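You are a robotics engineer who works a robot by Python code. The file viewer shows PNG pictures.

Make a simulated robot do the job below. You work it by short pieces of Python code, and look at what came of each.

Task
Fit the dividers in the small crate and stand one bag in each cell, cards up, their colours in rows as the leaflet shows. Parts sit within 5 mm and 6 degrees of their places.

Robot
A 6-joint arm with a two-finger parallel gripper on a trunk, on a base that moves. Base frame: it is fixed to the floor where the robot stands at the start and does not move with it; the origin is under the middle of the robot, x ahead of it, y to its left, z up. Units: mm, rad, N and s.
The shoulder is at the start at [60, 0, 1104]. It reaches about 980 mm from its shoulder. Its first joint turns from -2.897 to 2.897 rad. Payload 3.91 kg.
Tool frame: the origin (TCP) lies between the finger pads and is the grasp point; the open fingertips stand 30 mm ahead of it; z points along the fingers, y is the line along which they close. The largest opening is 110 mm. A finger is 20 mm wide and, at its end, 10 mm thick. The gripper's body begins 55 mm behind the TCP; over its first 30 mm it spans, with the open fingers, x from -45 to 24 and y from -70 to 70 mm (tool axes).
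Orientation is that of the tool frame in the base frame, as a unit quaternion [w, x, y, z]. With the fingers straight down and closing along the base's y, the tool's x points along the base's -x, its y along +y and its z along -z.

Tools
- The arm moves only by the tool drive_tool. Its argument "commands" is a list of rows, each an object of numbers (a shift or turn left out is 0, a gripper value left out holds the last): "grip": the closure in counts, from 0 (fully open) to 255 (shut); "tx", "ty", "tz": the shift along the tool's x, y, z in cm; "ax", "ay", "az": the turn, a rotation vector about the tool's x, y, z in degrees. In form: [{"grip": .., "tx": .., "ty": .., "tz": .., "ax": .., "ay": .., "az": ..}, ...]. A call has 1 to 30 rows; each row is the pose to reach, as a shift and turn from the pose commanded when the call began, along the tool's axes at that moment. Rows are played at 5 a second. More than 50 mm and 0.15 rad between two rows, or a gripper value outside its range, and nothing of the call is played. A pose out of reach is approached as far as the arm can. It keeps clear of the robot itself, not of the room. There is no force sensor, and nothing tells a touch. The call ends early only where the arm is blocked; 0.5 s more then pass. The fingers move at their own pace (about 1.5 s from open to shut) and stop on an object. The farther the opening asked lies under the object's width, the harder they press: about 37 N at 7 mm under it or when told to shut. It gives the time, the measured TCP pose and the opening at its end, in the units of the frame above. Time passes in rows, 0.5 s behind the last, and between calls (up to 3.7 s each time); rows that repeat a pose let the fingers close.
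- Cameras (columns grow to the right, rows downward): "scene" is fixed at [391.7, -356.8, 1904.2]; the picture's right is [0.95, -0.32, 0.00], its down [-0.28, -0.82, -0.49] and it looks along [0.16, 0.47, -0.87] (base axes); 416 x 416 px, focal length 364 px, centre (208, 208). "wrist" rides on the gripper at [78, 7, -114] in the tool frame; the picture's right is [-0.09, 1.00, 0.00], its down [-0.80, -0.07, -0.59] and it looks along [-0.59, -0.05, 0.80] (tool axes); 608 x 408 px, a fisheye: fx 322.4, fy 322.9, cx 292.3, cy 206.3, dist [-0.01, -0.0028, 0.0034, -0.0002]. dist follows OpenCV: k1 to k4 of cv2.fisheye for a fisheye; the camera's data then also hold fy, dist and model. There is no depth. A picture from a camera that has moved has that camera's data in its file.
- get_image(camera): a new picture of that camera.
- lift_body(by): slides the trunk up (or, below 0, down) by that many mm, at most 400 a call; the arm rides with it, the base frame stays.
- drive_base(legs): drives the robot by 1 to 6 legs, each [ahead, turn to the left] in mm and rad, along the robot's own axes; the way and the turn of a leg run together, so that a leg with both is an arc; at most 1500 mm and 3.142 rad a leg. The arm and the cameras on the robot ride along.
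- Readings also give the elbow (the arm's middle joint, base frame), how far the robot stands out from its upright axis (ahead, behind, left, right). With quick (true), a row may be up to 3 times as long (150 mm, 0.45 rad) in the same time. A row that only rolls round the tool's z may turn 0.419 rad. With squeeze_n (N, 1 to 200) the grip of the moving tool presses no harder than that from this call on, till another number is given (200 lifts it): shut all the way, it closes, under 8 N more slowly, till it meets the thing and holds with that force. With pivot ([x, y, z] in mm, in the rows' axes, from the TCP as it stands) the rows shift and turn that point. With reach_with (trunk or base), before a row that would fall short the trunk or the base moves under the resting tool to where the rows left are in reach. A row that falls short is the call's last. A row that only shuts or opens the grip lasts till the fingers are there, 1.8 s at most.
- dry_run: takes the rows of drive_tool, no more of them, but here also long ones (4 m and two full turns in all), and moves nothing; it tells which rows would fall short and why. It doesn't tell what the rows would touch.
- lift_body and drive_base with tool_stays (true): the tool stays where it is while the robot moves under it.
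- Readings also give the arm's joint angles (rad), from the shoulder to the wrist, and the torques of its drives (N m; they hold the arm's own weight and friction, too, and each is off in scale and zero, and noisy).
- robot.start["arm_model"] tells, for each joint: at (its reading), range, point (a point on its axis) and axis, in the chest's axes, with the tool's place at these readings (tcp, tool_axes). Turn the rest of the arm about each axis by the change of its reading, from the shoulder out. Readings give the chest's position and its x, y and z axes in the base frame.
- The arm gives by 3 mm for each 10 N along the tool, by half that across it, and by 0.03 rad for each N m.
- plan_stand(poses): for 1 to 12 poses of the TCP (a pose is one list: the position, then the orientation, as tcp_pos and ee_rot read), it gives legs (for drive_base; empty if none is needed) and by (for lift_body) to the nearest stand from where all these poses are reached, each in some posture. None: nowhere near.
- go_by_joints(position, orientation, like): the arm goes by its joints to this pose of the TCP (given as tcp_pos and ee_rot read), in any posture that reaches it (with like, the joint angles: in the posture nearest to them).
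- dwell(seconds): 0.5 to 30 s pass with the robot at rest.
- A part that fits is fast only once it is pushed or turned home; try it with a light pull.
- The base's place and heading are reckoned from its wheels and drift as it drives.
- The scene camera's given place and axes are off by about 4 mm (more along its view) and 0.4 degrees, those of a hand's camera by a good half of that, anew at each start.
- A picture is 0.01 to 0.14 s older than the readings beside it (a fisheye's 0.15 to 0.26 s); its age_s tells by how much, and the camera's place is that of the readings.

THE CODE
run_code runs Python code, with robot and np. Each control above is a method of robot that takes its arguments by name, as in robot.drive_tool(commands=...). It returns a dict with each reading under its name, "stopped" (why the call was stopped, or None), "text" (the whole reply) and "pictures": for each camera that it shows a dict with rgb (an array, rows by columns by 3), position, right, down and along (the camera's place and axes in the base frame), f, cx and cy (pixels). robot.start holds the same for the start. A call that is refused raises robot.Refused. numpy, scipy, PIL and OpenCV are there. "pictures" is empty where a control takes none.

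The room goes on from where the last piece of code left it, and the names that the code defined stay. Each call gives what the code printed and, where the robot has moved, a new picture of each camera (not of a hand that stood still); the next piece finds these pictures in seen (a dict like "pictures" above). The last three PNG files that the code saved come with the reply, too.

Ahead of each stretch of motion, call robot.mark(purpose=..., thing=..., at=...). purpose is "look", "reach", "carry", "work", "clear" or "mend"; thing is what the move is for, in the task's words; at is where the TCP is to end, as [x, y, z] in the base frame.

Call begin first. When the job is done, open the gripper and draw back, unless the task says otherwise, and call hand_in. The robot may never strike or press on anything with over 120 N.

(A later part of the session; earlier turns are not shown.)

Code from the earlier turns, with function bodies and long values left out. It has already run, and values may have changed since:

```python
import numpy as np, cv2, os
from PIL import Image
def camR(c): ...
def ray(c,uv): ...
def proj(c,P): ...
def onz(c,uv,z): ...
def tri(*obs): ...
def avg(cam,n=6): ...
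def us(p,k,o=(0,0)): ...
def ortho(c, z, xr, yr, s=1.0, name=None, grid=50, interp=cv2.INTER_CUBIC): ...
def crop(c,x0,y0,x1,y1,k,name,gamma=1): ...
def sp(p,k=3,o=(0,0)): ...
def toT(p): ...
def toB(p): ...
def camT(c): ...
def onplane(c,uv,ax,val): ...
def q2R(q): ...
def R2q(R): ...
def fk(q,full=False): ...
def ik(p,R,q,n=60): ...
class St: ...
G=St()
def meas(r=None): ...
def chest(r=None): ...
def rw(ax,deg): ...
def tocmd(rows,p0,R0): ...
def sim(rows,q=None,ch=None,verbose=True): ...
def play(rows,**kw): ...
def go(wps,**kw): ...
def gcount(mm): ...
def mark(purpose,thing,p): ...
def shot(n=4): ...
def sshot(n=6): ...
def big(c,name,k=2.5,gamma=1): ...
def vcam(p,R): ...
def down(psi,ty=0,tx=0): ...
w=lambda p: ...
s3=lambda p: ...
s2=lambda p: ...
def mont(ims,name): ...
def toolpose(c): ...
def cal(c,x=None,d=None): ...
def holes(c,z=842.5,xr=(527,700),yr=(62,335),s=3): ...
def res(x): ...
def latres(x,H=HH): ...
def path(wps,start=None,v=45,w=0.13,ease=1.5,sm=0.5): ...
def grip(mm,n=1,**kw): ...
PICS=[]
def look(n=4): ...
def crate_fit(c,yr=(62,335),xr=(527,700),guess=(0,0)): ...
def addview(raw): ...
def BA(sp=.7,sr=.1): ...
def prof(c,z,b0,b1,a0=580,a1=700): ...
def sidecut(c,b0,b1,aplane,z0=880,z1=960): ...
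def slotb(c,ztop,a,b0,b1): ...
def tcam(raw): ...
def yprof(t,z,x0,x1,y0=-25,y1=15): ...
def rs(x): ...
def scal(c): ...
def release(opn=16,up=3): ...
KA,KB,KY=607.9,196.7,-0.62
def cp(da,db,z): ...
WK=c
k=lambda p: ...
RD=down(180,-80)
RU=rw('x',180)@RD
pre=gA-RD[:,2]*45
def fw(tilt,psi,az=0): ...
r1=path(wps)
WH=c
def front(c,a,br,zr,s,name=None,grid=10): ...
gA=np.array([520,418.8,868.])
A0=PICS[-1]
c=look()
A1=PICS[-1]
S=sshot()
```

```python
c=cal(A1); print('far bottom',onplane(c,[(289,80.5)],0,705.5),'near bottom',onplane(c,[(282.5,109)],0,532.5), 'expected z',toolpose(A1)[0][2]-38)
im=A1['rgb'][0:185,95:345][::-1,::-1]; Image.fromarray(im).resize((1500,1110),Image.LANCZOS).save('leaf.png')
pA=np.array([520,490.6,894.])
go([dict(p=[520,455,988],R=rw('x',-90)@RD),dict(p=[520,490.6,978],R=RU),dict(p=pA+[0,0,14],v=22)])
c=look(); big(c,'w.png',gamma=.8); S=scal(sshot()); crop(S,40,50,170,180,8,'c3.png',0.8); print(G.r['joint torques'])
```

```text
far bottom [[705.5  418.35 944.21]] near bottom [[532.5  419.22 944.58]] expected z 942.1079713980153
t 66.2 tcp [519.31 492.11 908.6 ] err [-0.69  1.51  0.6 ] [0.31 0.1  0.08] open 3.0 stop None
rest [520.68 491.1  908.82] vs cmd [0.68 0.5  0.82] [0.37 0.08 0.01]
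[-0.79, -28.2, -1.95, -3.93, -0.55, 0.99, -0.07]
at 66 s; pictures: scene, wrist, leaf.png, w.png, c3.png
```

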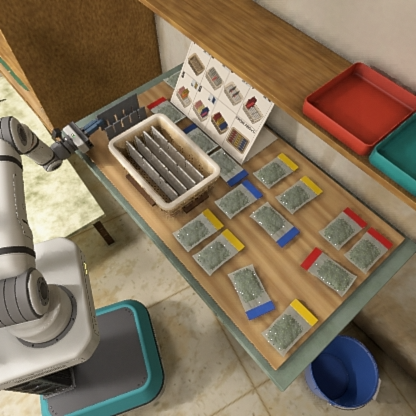

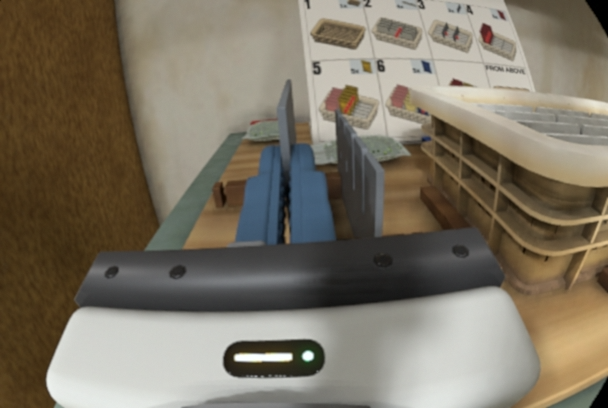

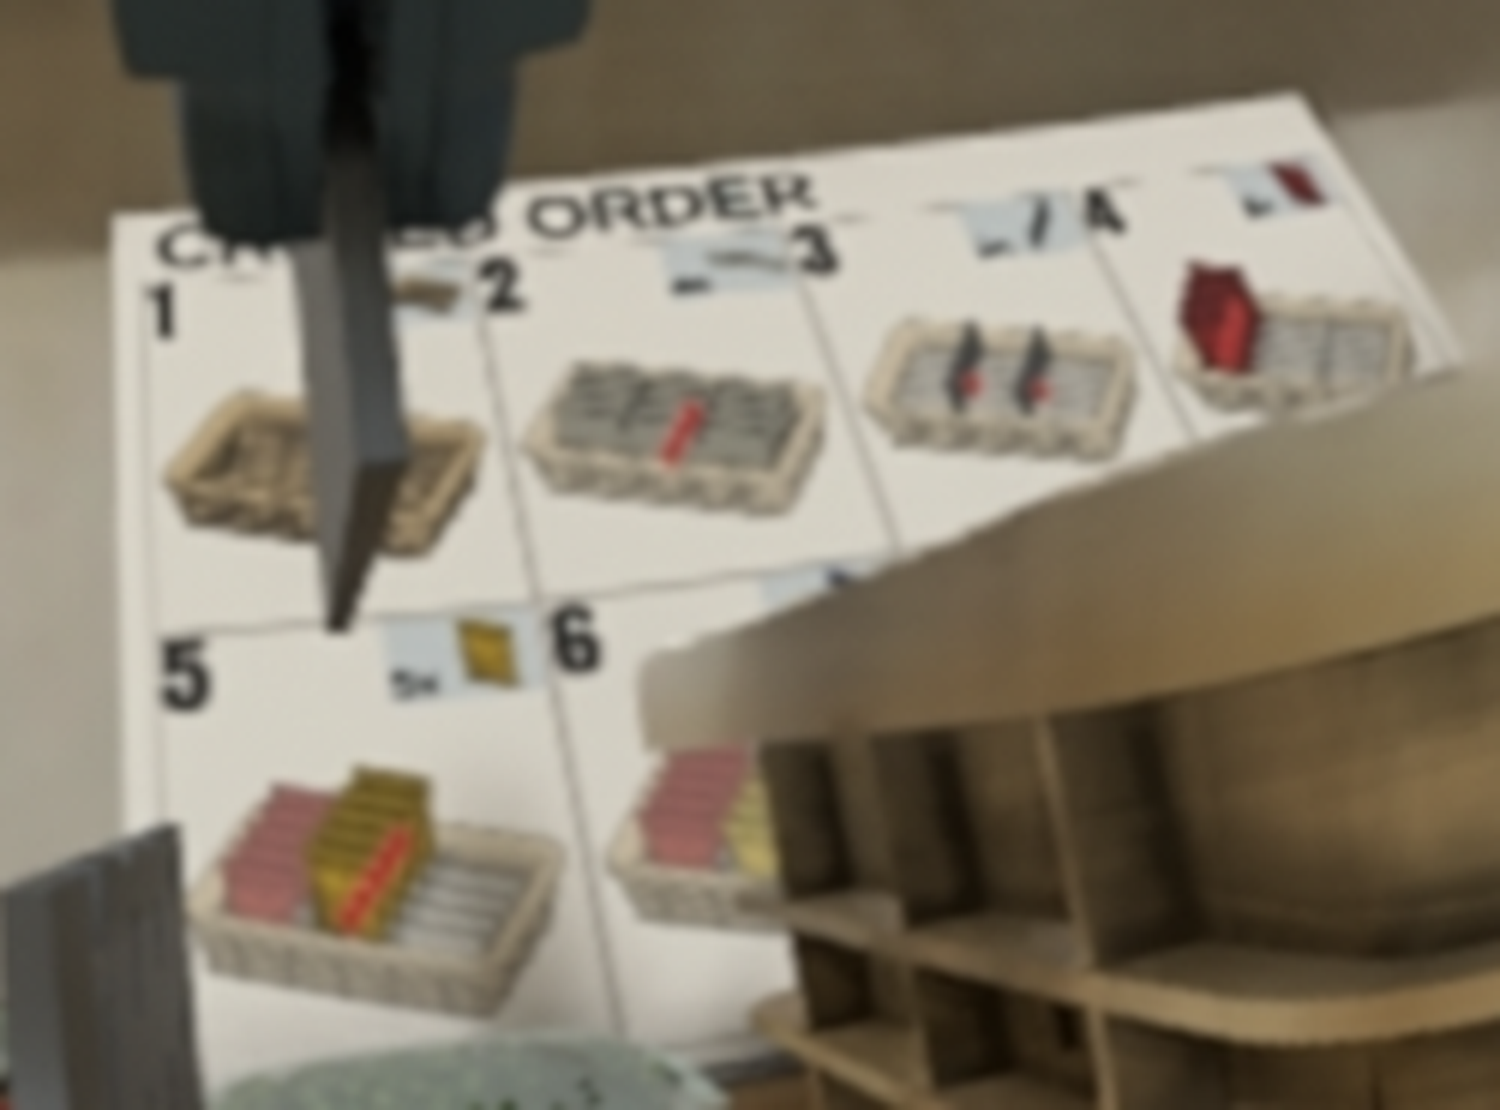

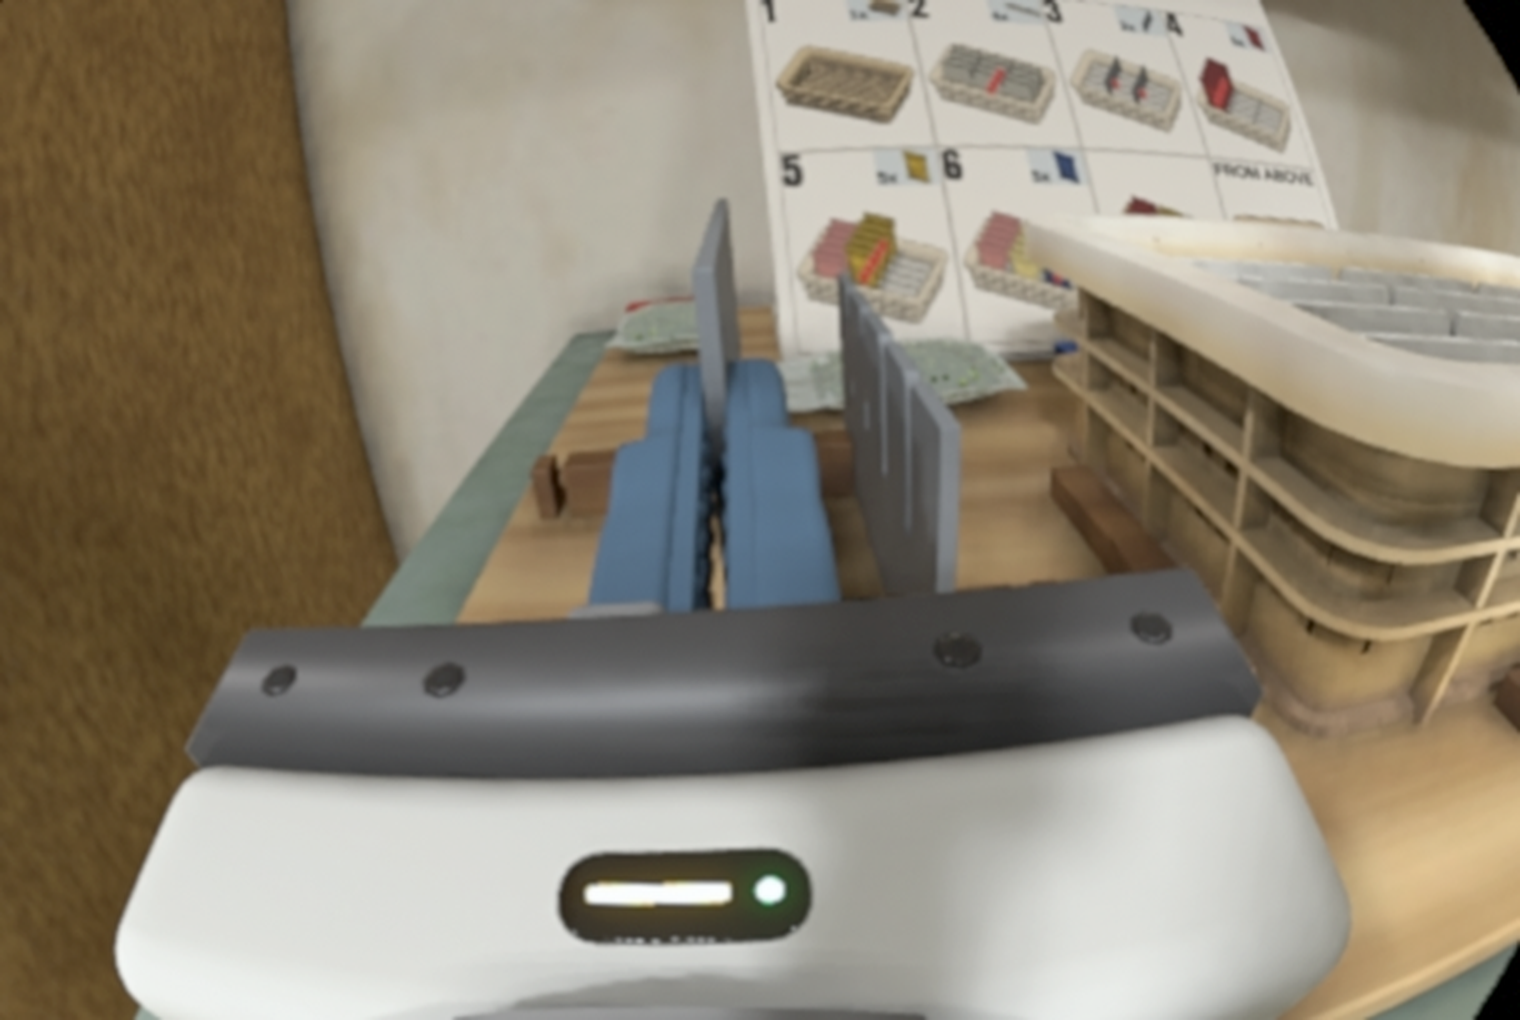

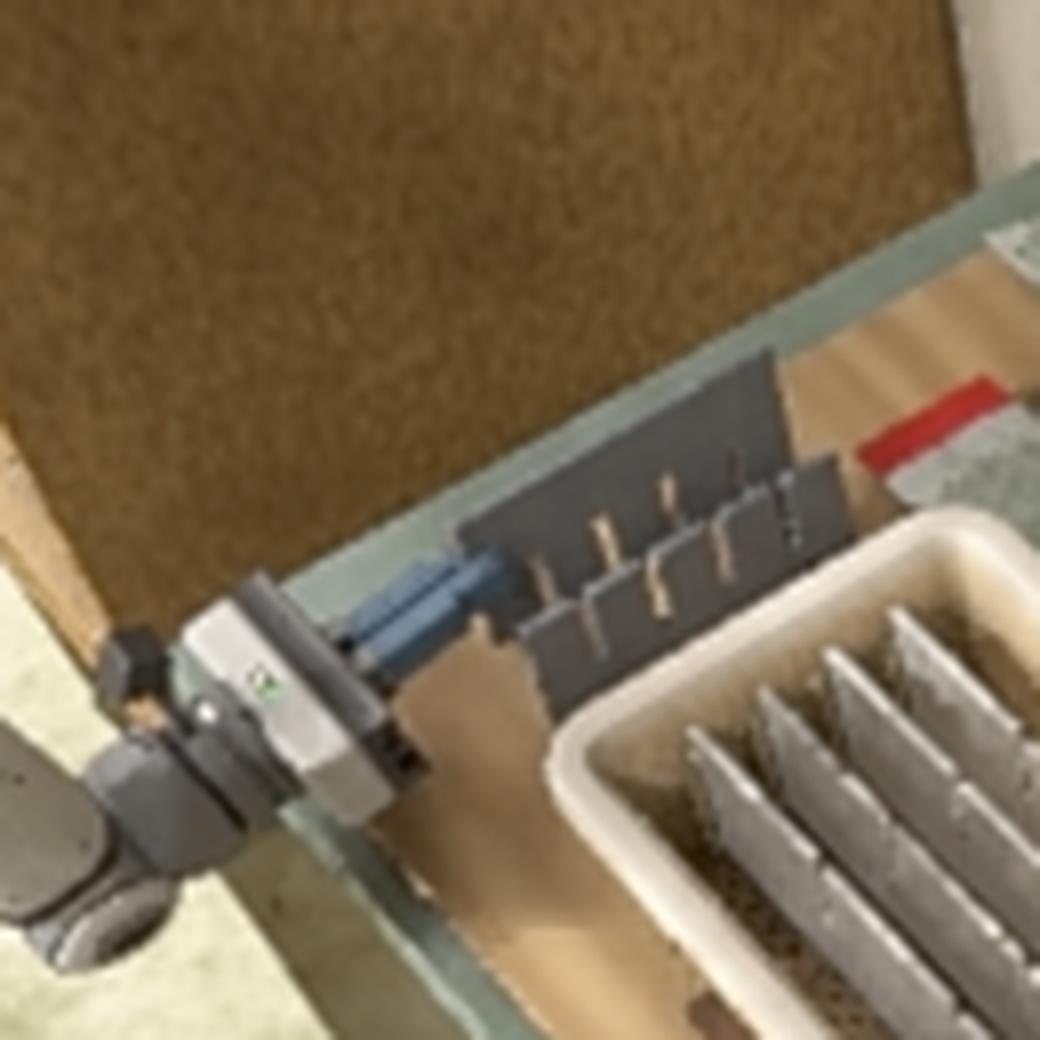

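```python
WU=c
print('A top',onplane(c,[w((704,269))],0,533.5),onplane(c,[w((722,200))],0,706.5))
print('B top',onplane(c,[w((950,428))],0,533),onplane(c,[w((846,279))],0,706),'far bar slot',onplane(c,[w((563,455))],0,671))
print('B near top tri',tri((WU,w((950,428))),(WK,us((882,465),6,(240,50)))))
go([dict(p=pA+[0,0,4],v=6),dict(p=pA+[0,0,1],v=3)])
c=look(); print(G.r['joint torques'])
print('A top',onplane(c,[w((704,269))],0,533.5),onplane(c,[w((722,200))],0,706.5)); mont([WU['rgb'][60:200,240:340],c['rgb'][60:200,240:340]],'m.png')
```

```text
A top [[533.5  490.71 945.19]] [[706.5  491.32 945.39]]
B top [[533.   448.17 912.49]] [[706.   446.34 910.72]] far bar slot [[671.   558.97 860.96]]
B near top tri (array([534.5 , 446.33, 910.71]), array([1.74, 1.74]))
t 67.1 tcp [518.4  492.26 898.1 ] err [-1.6   1.66  3.1 ] [ 0.04 -0.5  -0.1 ] open 3.0 stop None
rest [519.25 490.99 898.14] vs cmd [-0.75  0.39  3.14] [ 0.09 -0.45 -0.12]
[-0.25, -25.12, -1.74, -3.3, -0.45, 0.15, 0.06]
A top [[533.5  490.85 934.38]] [[706.5  491.   936.32]]
at 67 s; pictures: scene, wrist, m.png
```

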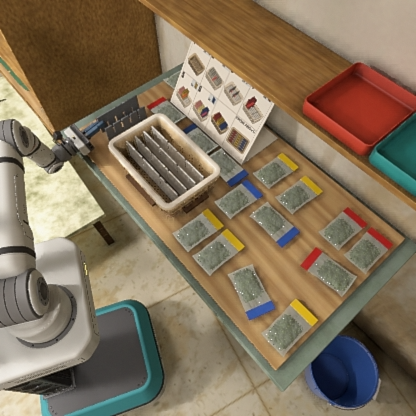

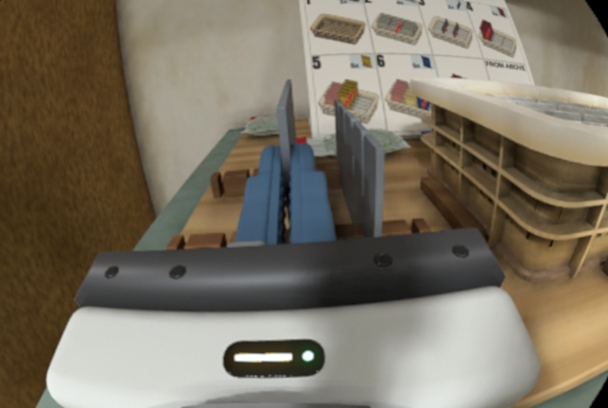

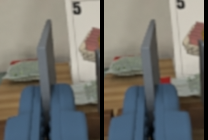

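```python
mark('clear','cross divider 1',pA+[-32,0,3])
p=pA+[0,0,2.7]
play([(p,G.R,255),(p,G.R,gcount(16)),(p,G.R,gcount(16))])
go([dict(p=p+[-32,0,-1],v=14)])
c=look(); SA=scal(sshot()); crop(SA,40,50,170,180,8,'c3.png',0.8); big(c,'w.png',gamma=.8)
```

```text
t 68.0 tcp [517.65 491.48 896.4 ] err [-2.35  0.88 -0.3 ] [-0.1   0.18  0.13] open 16.2 stop None
t 69.3 tcp [485.55 491.81 896.2 ] err [-2.45  1.21  0.5 ] [-0.08  0.18 -0.03] open 16.2 stop None
rest [488.03 490.77 897.21] vs cmd [0.03 0.17 1.51] [ 0.06  0.34 -0.06]
at 69 s; pictures: scene, wrist, c3.png, w.png
```

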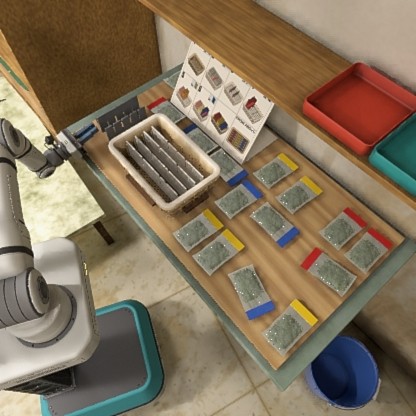

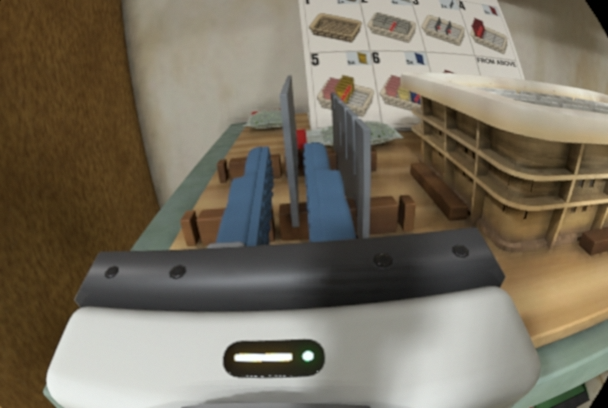

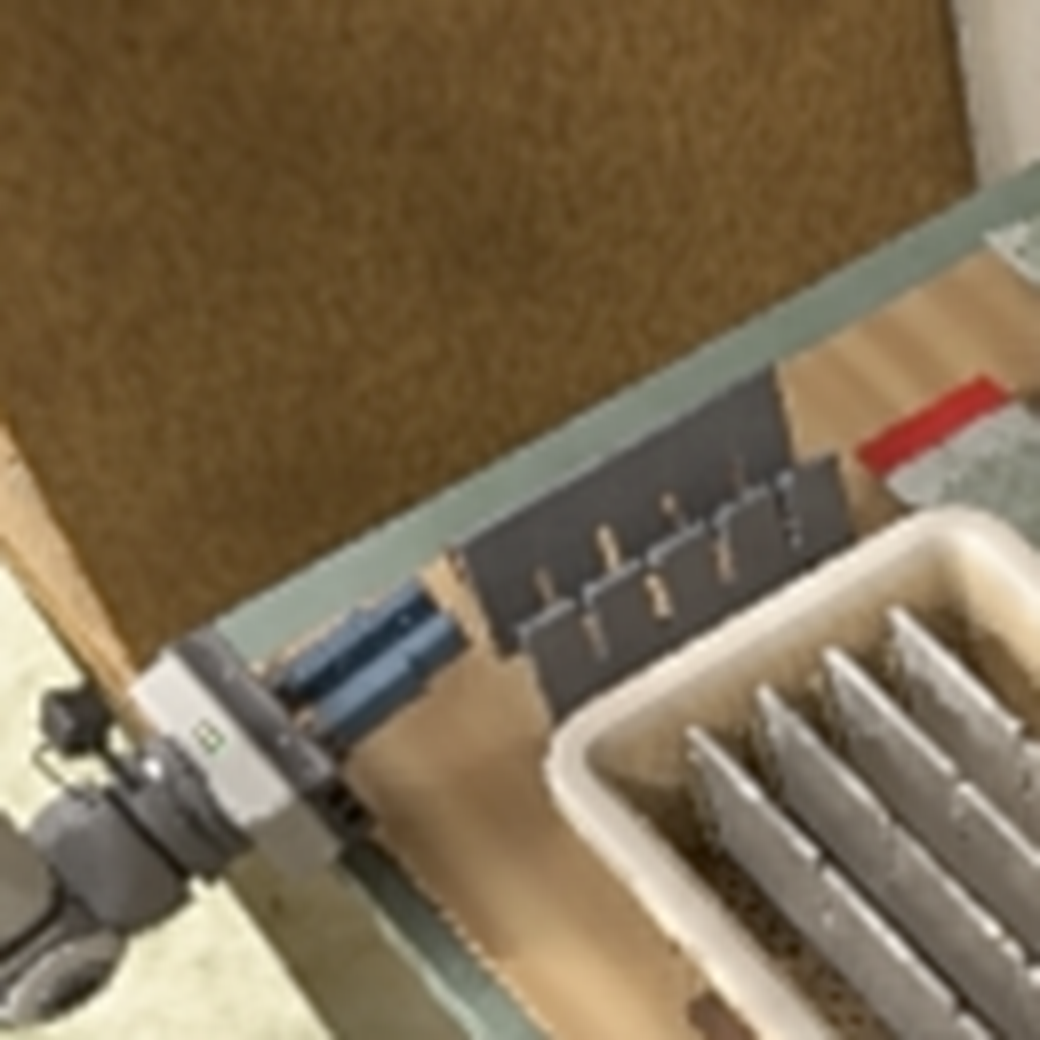

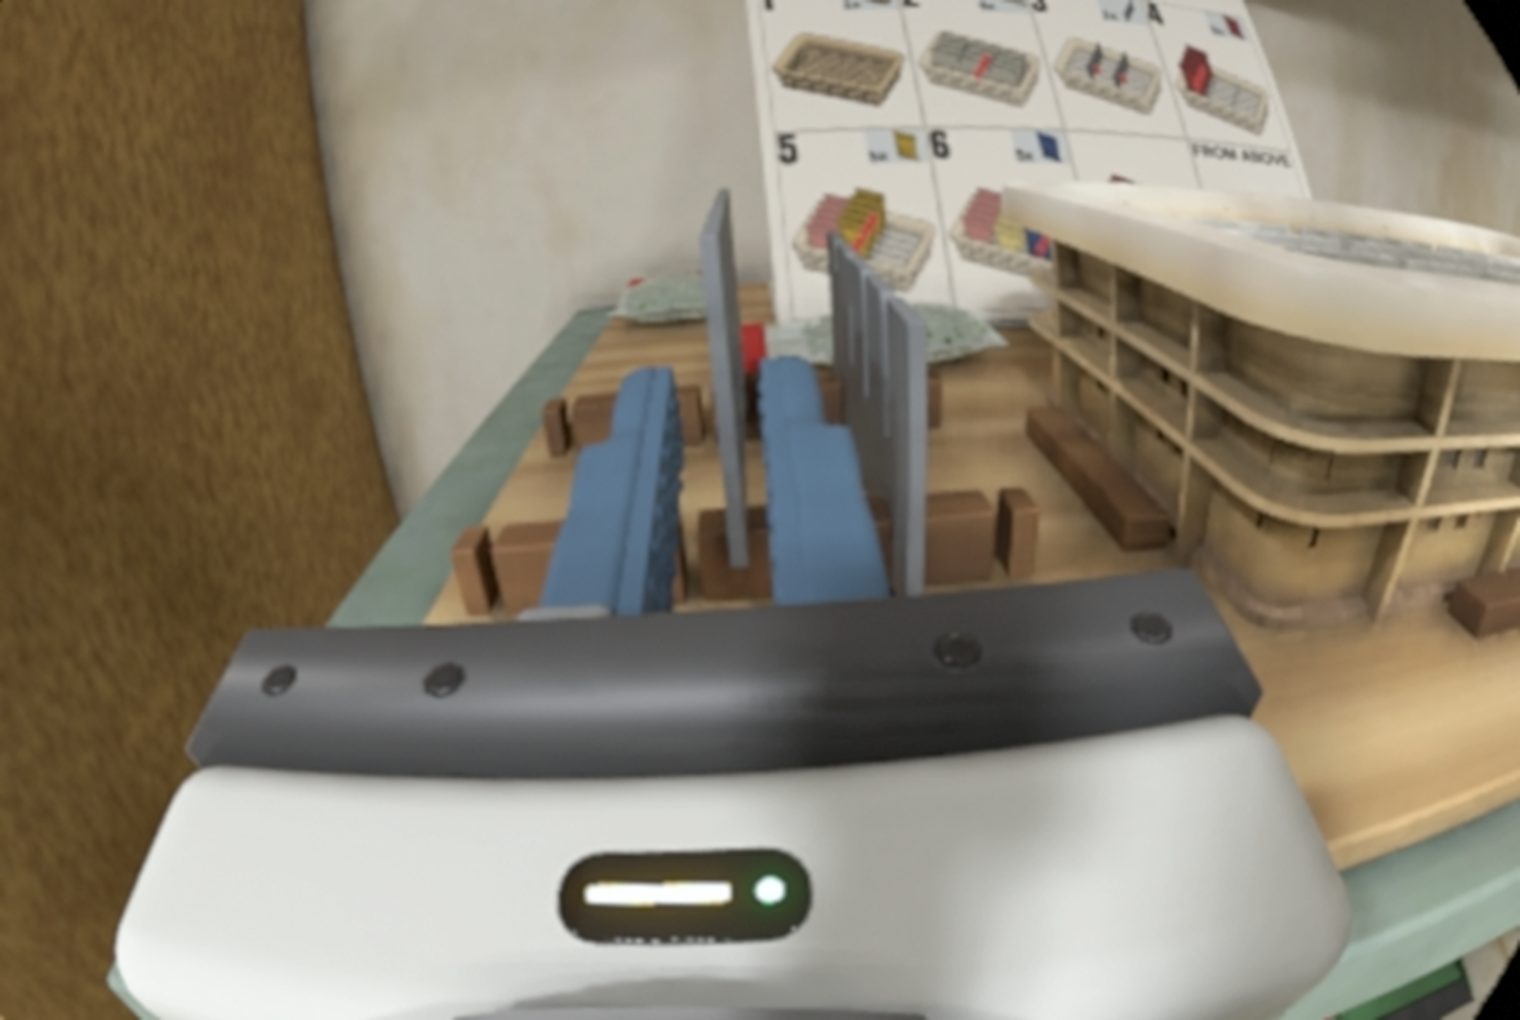

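```python
print('B',onplane(c,[w((915,322))],0,533.5),onplane(c,[w((834,236))],0,706.5),'A',onplane(c,[w((710,240))],0,533.5),onplane(c,[w((725,190))],0,706.5))
gB=np.array([520,447.6,895.]); RB=rw('z',-.4)@RU
mark('reach','cross divider 2',gB)
go([dict(p=[490,447.8,894],R=RB,v=22),dict(p=[495,447.8,894],n=1),dict(p=gB,v=12)])
c=look(2); t=tcam(PICS[-1]); Image.fromarray(c['rgb']).save('m.png')
grip(0)
pB=np.array([520,433.2,870.])
mark('carry','cross divider 2',pB)
go([dict(p=gB+[0,0,30],v=15),dict(p=gB+[0,0,115],R=RU,v=30),dict(p=[520,440,1015],R=rw('x',-90)@RD),dict(p=[520,433.2,985],R=RD),dict(p=pB+[0,0,16],v=22)])
c=look(); big(c,'w.png',gamma=.8); S=scal(sshot()); crop(S,40,50,170,180,8,'c3.png',0.8); print(G.r['joint torques'])
```

```text
B [[533.5  447.55 913.56]] [[706.5  445.97 911.62]] A [[533.5  490.54 934.61]] [[706.5  490.2  934.81]]
t 71.1 tcp [519.52 447.71 894.4 ] err [-0.48  0.11 -0.6 ] [-0.07  0.1   0.03] open 16.2 stop None
rest [518.71 448.1  896.7 ] vs cmd [-1.29  0.5   1.7 ] [ 0.    0.2  -0.16]
t 71.9 tcp [519.61 447.67 894.3 ] err [-0.39  0.07 -0.7 ] [-0.04  0.26  0.04] open 2.4 stop None
t 75.9 tcp [ 519.22  439.74 1013.8 ] err [-0.78 -0.08 -0.32] [ 0.11 -0.07 -0.08] open 2.4 stop None
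t 79.8 tcp [518.95 431.33 885.9 ] err [-1.05 -1.87 -0.1 ] [-0.01  0.17 -0.02] open 2.4 stop None
rest [519.23 431.4  886.49] vs cmd [-0.77 -1.8   0.49] [0.01 0.21 0.14]
[-0.43, -26.22, -1.66, -4.07, -0.52, 1.02, -0.06]
at 80 s; pictures: scene, wrist, m.png, w.png, c3.png
```

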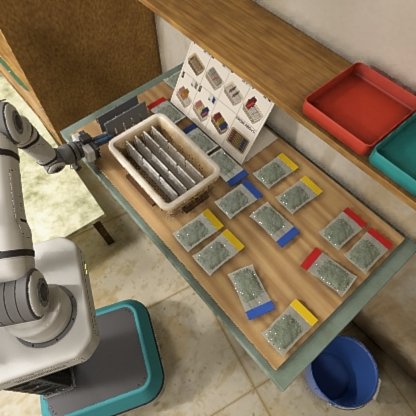

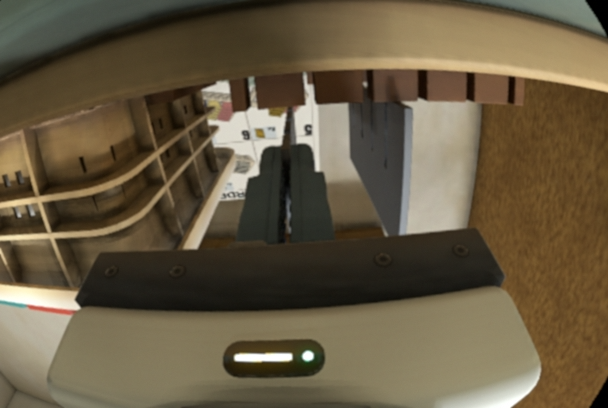

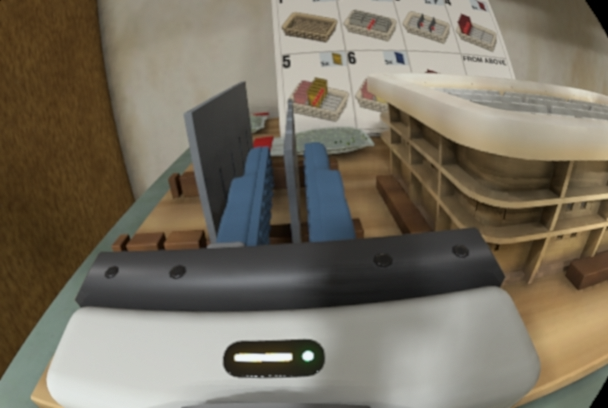

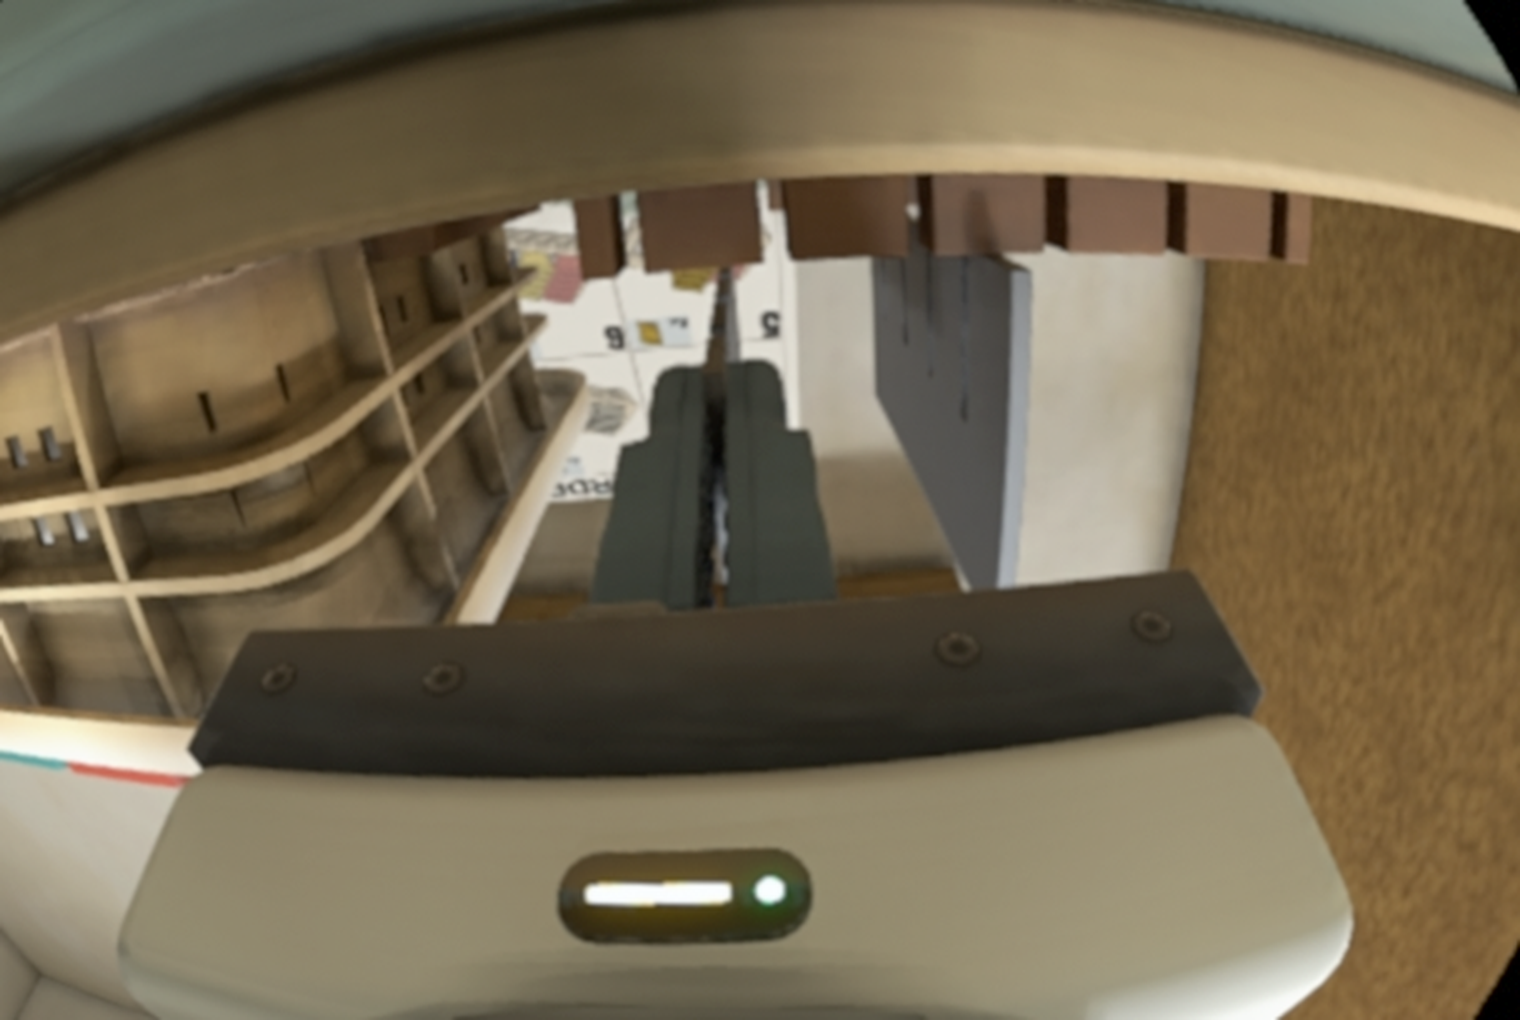

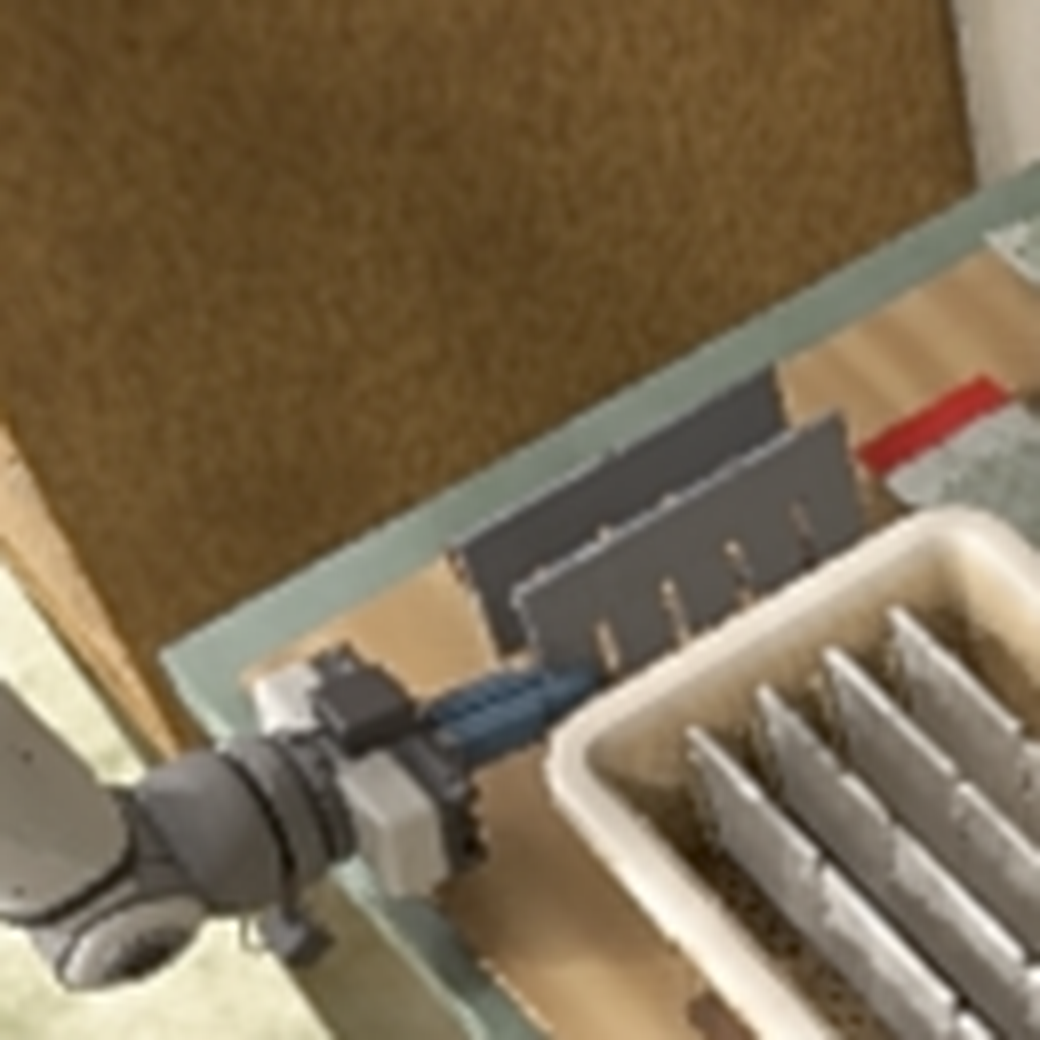

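```python
k8=lambda p:us(p,8,(40,50))
print('B',onplane(S,[k8((514,592)),k8((843,410))],1,432),'A',onplane(S,[k8((458,548)),k8((776,365))],1,490.5))
go([dict(p=pB+[0,1.5,4],v=6),dict(p=pB+[0,1.5,-.5],v=3)])
c=look(); print(G.r['joint torques'])
```

```text
B [[531.38 432.   949.91]
 [707.23 432.   944.58]] A [[533.2  490.5  929.41]
 [708.09 490.5  929.8 ]]
t 81.0 tcp [519.17 436.42 870.5 ] err [-0.83  1.72  1.  ] [ 0.01 -0.17  0.05] open 2.4 stop None
rest [518.79 435.63 872.74] vs cmd [-1.21  0.93  3.24] [-0.04 -0.17  0.17]
[0.13, -24.07, -1.5, -3.1, -0.33, 0.31, -0.02]
at 81 s; pictures: scene, wrist
```

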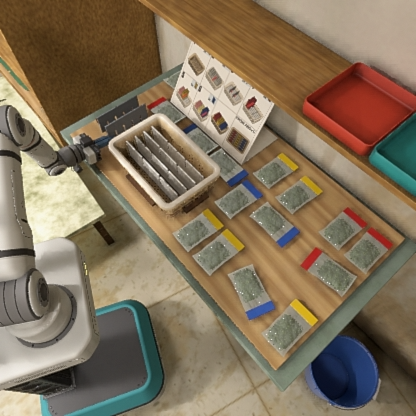

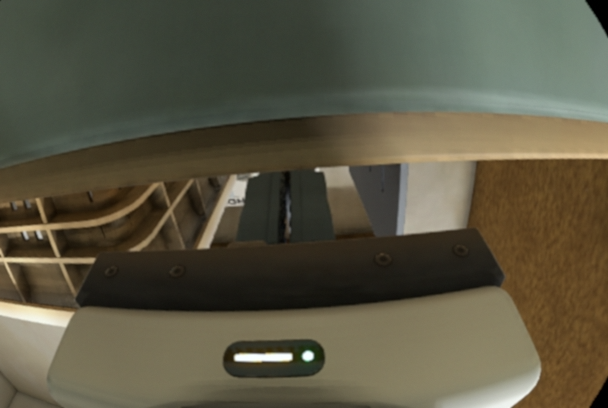

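```python
mark('clear','cross divider 2',G.p+[-32,0,5])
p=G.p+[0,0,1.2]
play([(p,G.R,255),(p,G.R,gcount(16)),(p,G.R,gcount(16))])
hB=np.array([619.5,435,1000.])
wps=[dict(p=p+[-30,0,5],v=14),dict(p=[478,435,920],v=30),dict(p=[495,428,985],R=fw(64,180,-8)),dict(p=[540,420,1020],R=fw(42,180,-15)),dict(p=[590,425,1025],R=fw(18,180,-15),g=gcount(20)),dict(p=hB+[0,0,12],R=down(180)),dict(p=hB,v=15)]
rows=path(wps); sim(rows)
mark('reach','cross divider 2',hB)
go(wps)
c=look(); big(c,'w.png',gamma=.8); ortho(c,933,(520,730),(400,520),5,'o1.png',grid=10); print(G.r['text'])
```

```text
t 81.9 tcp [519.28 436.69 870.2 ] err [-0.72  1.99 -0.5 ] [-0.   -0.16 -0.11] open 15.9 stop None
n 17 q end [-1.06  1.02  0.    0.85  0.    1.26  0.68] min [-1.5   0.71  0.    0.85 -2.01  0.82  0.68] max [-1.06  1.11  0.    1.84  0.    1.27  2.87] bad []
t 85.8 tcp [ 619.65  436.12 1000.1 ] err [0.15 1.12 0.1 ] [0.02 0.11 0.08] open 19.9 stop None
rest [ 620.66  434.05 1000.94] vs cmd [ 1.16 -0.95  0.94] [-0.03  0.05  0.05]
time: 85.8
tcp_pos: [411.6, 636.2, 1000.1]
ee_rot: [-0.001, -0.191, 0.981, 0.0]
opening: 19.9
joint angles: [-1.066, 1.025, 0.0, 0.846, -0.002, 1.271, 0.682]
joint torques: [-0.6, -31.29, -1.64, -7.1, -0.27, -0.02, 0.05]
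elbow: [235.3, 317.2, 1276.9]
joints allow a turn about the tool's z of: [2.269, -3.665]
trunk travel left (down, up): [-529.0, 81.0]
robot x, y, heading: [1.6, 1.4, 0.001]
stands out: [464.0, 260.0, 697.0, 263.0]
chest position: [-0.6, 1.2, 1105.0]
chest axes: [[1.0, 0.0, -0.0002], [0.0, 1.0, -0.0003], [0.0002, 0.0003, 1.0]]
at 86 s; pictures: scene, wrist, w.png, o1.png
```

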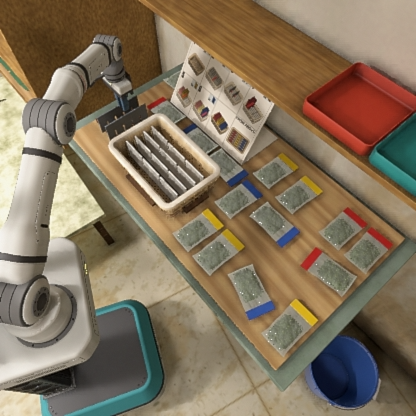

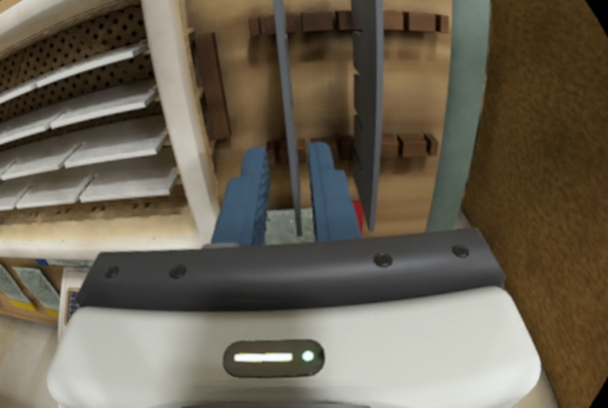

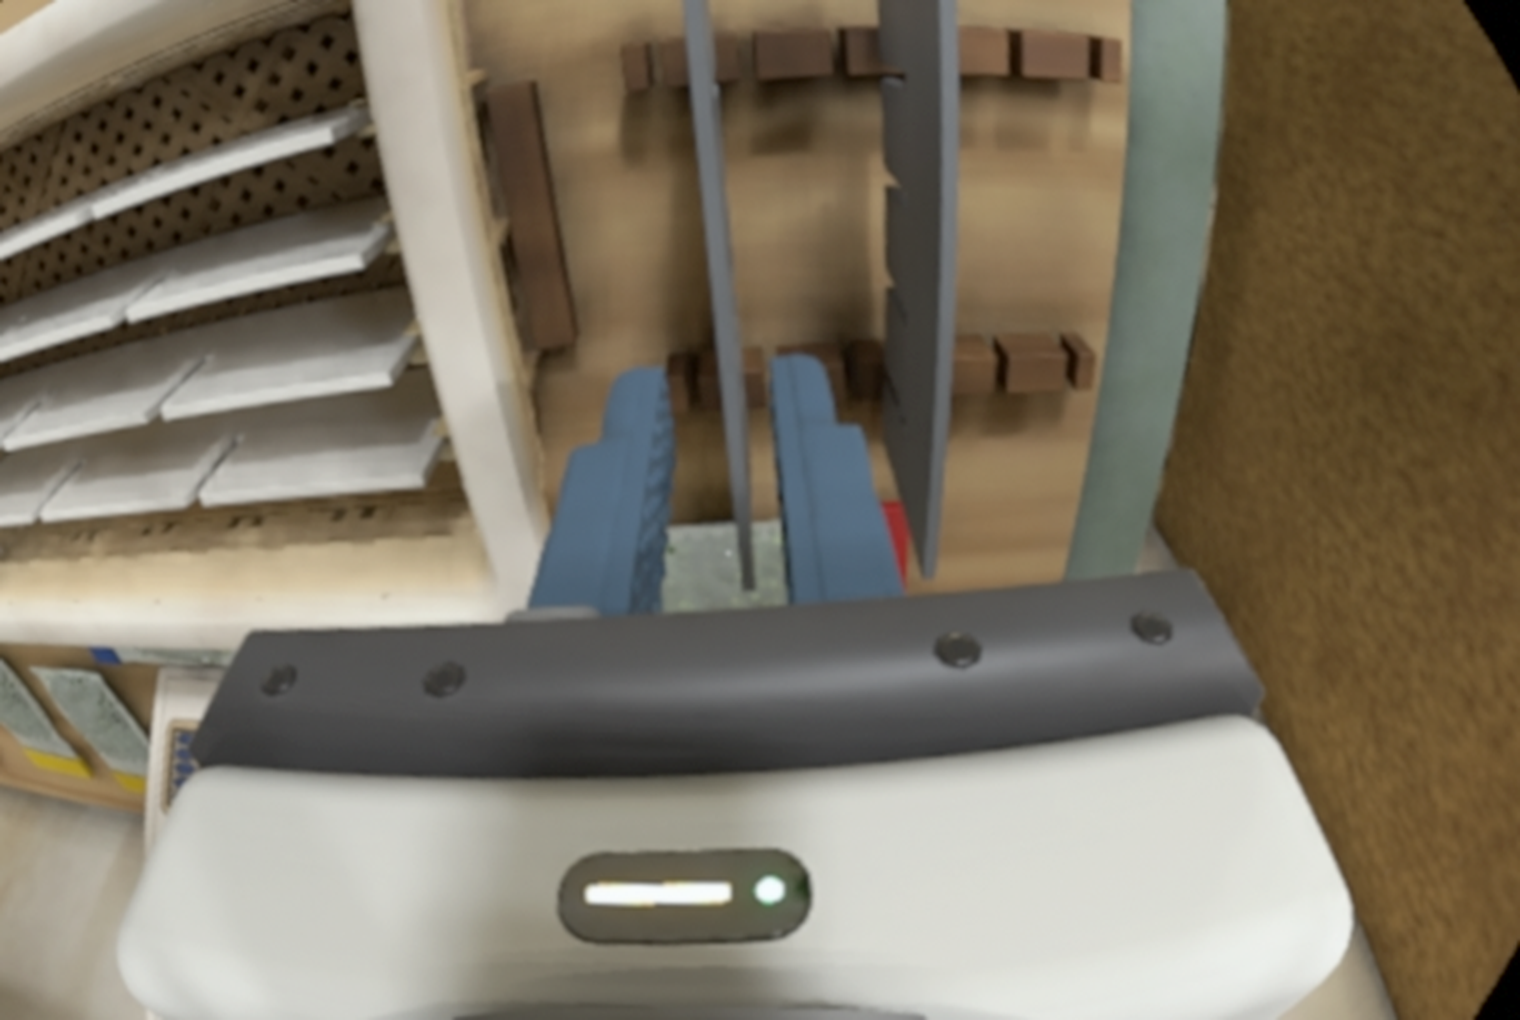

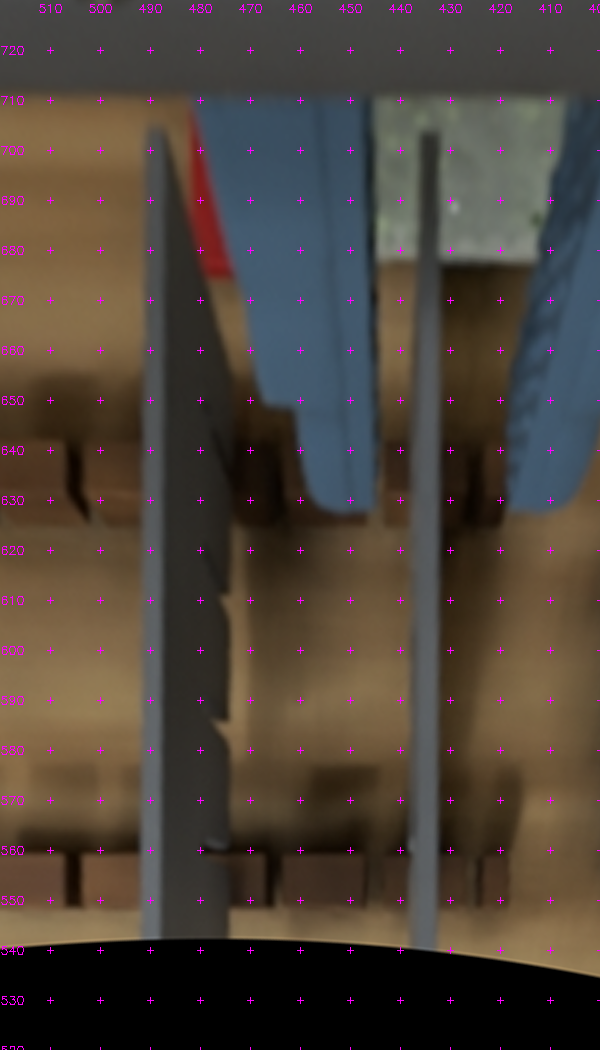

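```python
def side(c,b,ar,zr,s,name=None,grid=10,gam=.7):
    zs=np.arange(zr[1],zr[0],-1/s); as_=np.arange(ar[0],ar[1],1/s); Z,A_=np.meshgrid(zs,as_,indexing='ij')
    uv=proj(c,np.stack([A_,np.full_like(Z,b),Z],-1)).astype(np.float32)
    im=cv2.remap(c['rgb'],uv[...,0],uv[...,1],cv2.INTER_CUBIC); im=(255*(im/255.)**gam).astype(np.uint8)
    for z in range(int(np.ceil(zr[0]/grid)*grid),zr[1],grid):
        cv2.putText(im,str(z),(0,int((zr[1]-z)*s)+4),0,.4,(255,0,255),1)
        for a in range(int(np.ceil(ar[0]/grid)*grid),ar[1],grid): cv2.drawMarker(im,(int((a-ar[0])*s),int((zr[1]-z)*s)),(255,0,255),0,6,1)
    for a in range(int(np.ceil(ar[0]/grid)*grid),ar[1],grid): cv2.putText(im,str(a),(int((a-ar[0])*s)-12,12),0,.4,(255,0,255),1)
    if name: Image.fromarray(im).save(name)
    return im
WB=c; side(c,487.6,(530,720),(840,945),6,'o1.png')
gB2=np.array([581.5,435.1,940.])
mark('reach','cross divider 2',gB2)
go([dict(p=gB2+[0,0,38],g=gcount(16),v=22),dict(p=gB2,v=15)])
grip(0)
h=cp(-36.3,-49.6,1022)
mark('carry','cross divider 2',h)
go([dict(p=gB2+[0,0,25],v=20),dict(p=gB2+[0,0,95],v=30),dict(p=h+[0,0,15],R=down(180+KY)),dict(p=h,v=12)])
c=look(); big(c,'w.png',gamma=.8); t=tcam(PICS[-1]); zt=toolpose(PICS[-1])[0][2]
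mont([ortho(t,6,(-40,90),(-40,40),6,grid=10),ortho(t,zt-918.5,(-110,90),(-60,60),4.5,grid=10)],'o2.png')
```

```text
t 87.3 tcp [579.56 435.36 941.3 ] err [-1.94  0.26  1.3 ] [0.02 0.11 0.08] open 16.2 stop None
t 88.1 tcp [579.91 435.43 940.9 ] err [-1.59  0.33  0.9 ] [0.02 0.11 0.08] open 2.7 stop None
t 91.2 tcp [ 568.55  148.13 1022.4 ] err [-2.52  0.64  0.4 ] [0.02 0.11 0.34] open 2.7 stop None
rest [ 569.79  147.56 1021.55] vs cmd [-1.28  0.06 -0.45] [0.06 0.11 0.31]
at 91 s; pictures: scene, wrist, o1.png, w.png, o2.png
```

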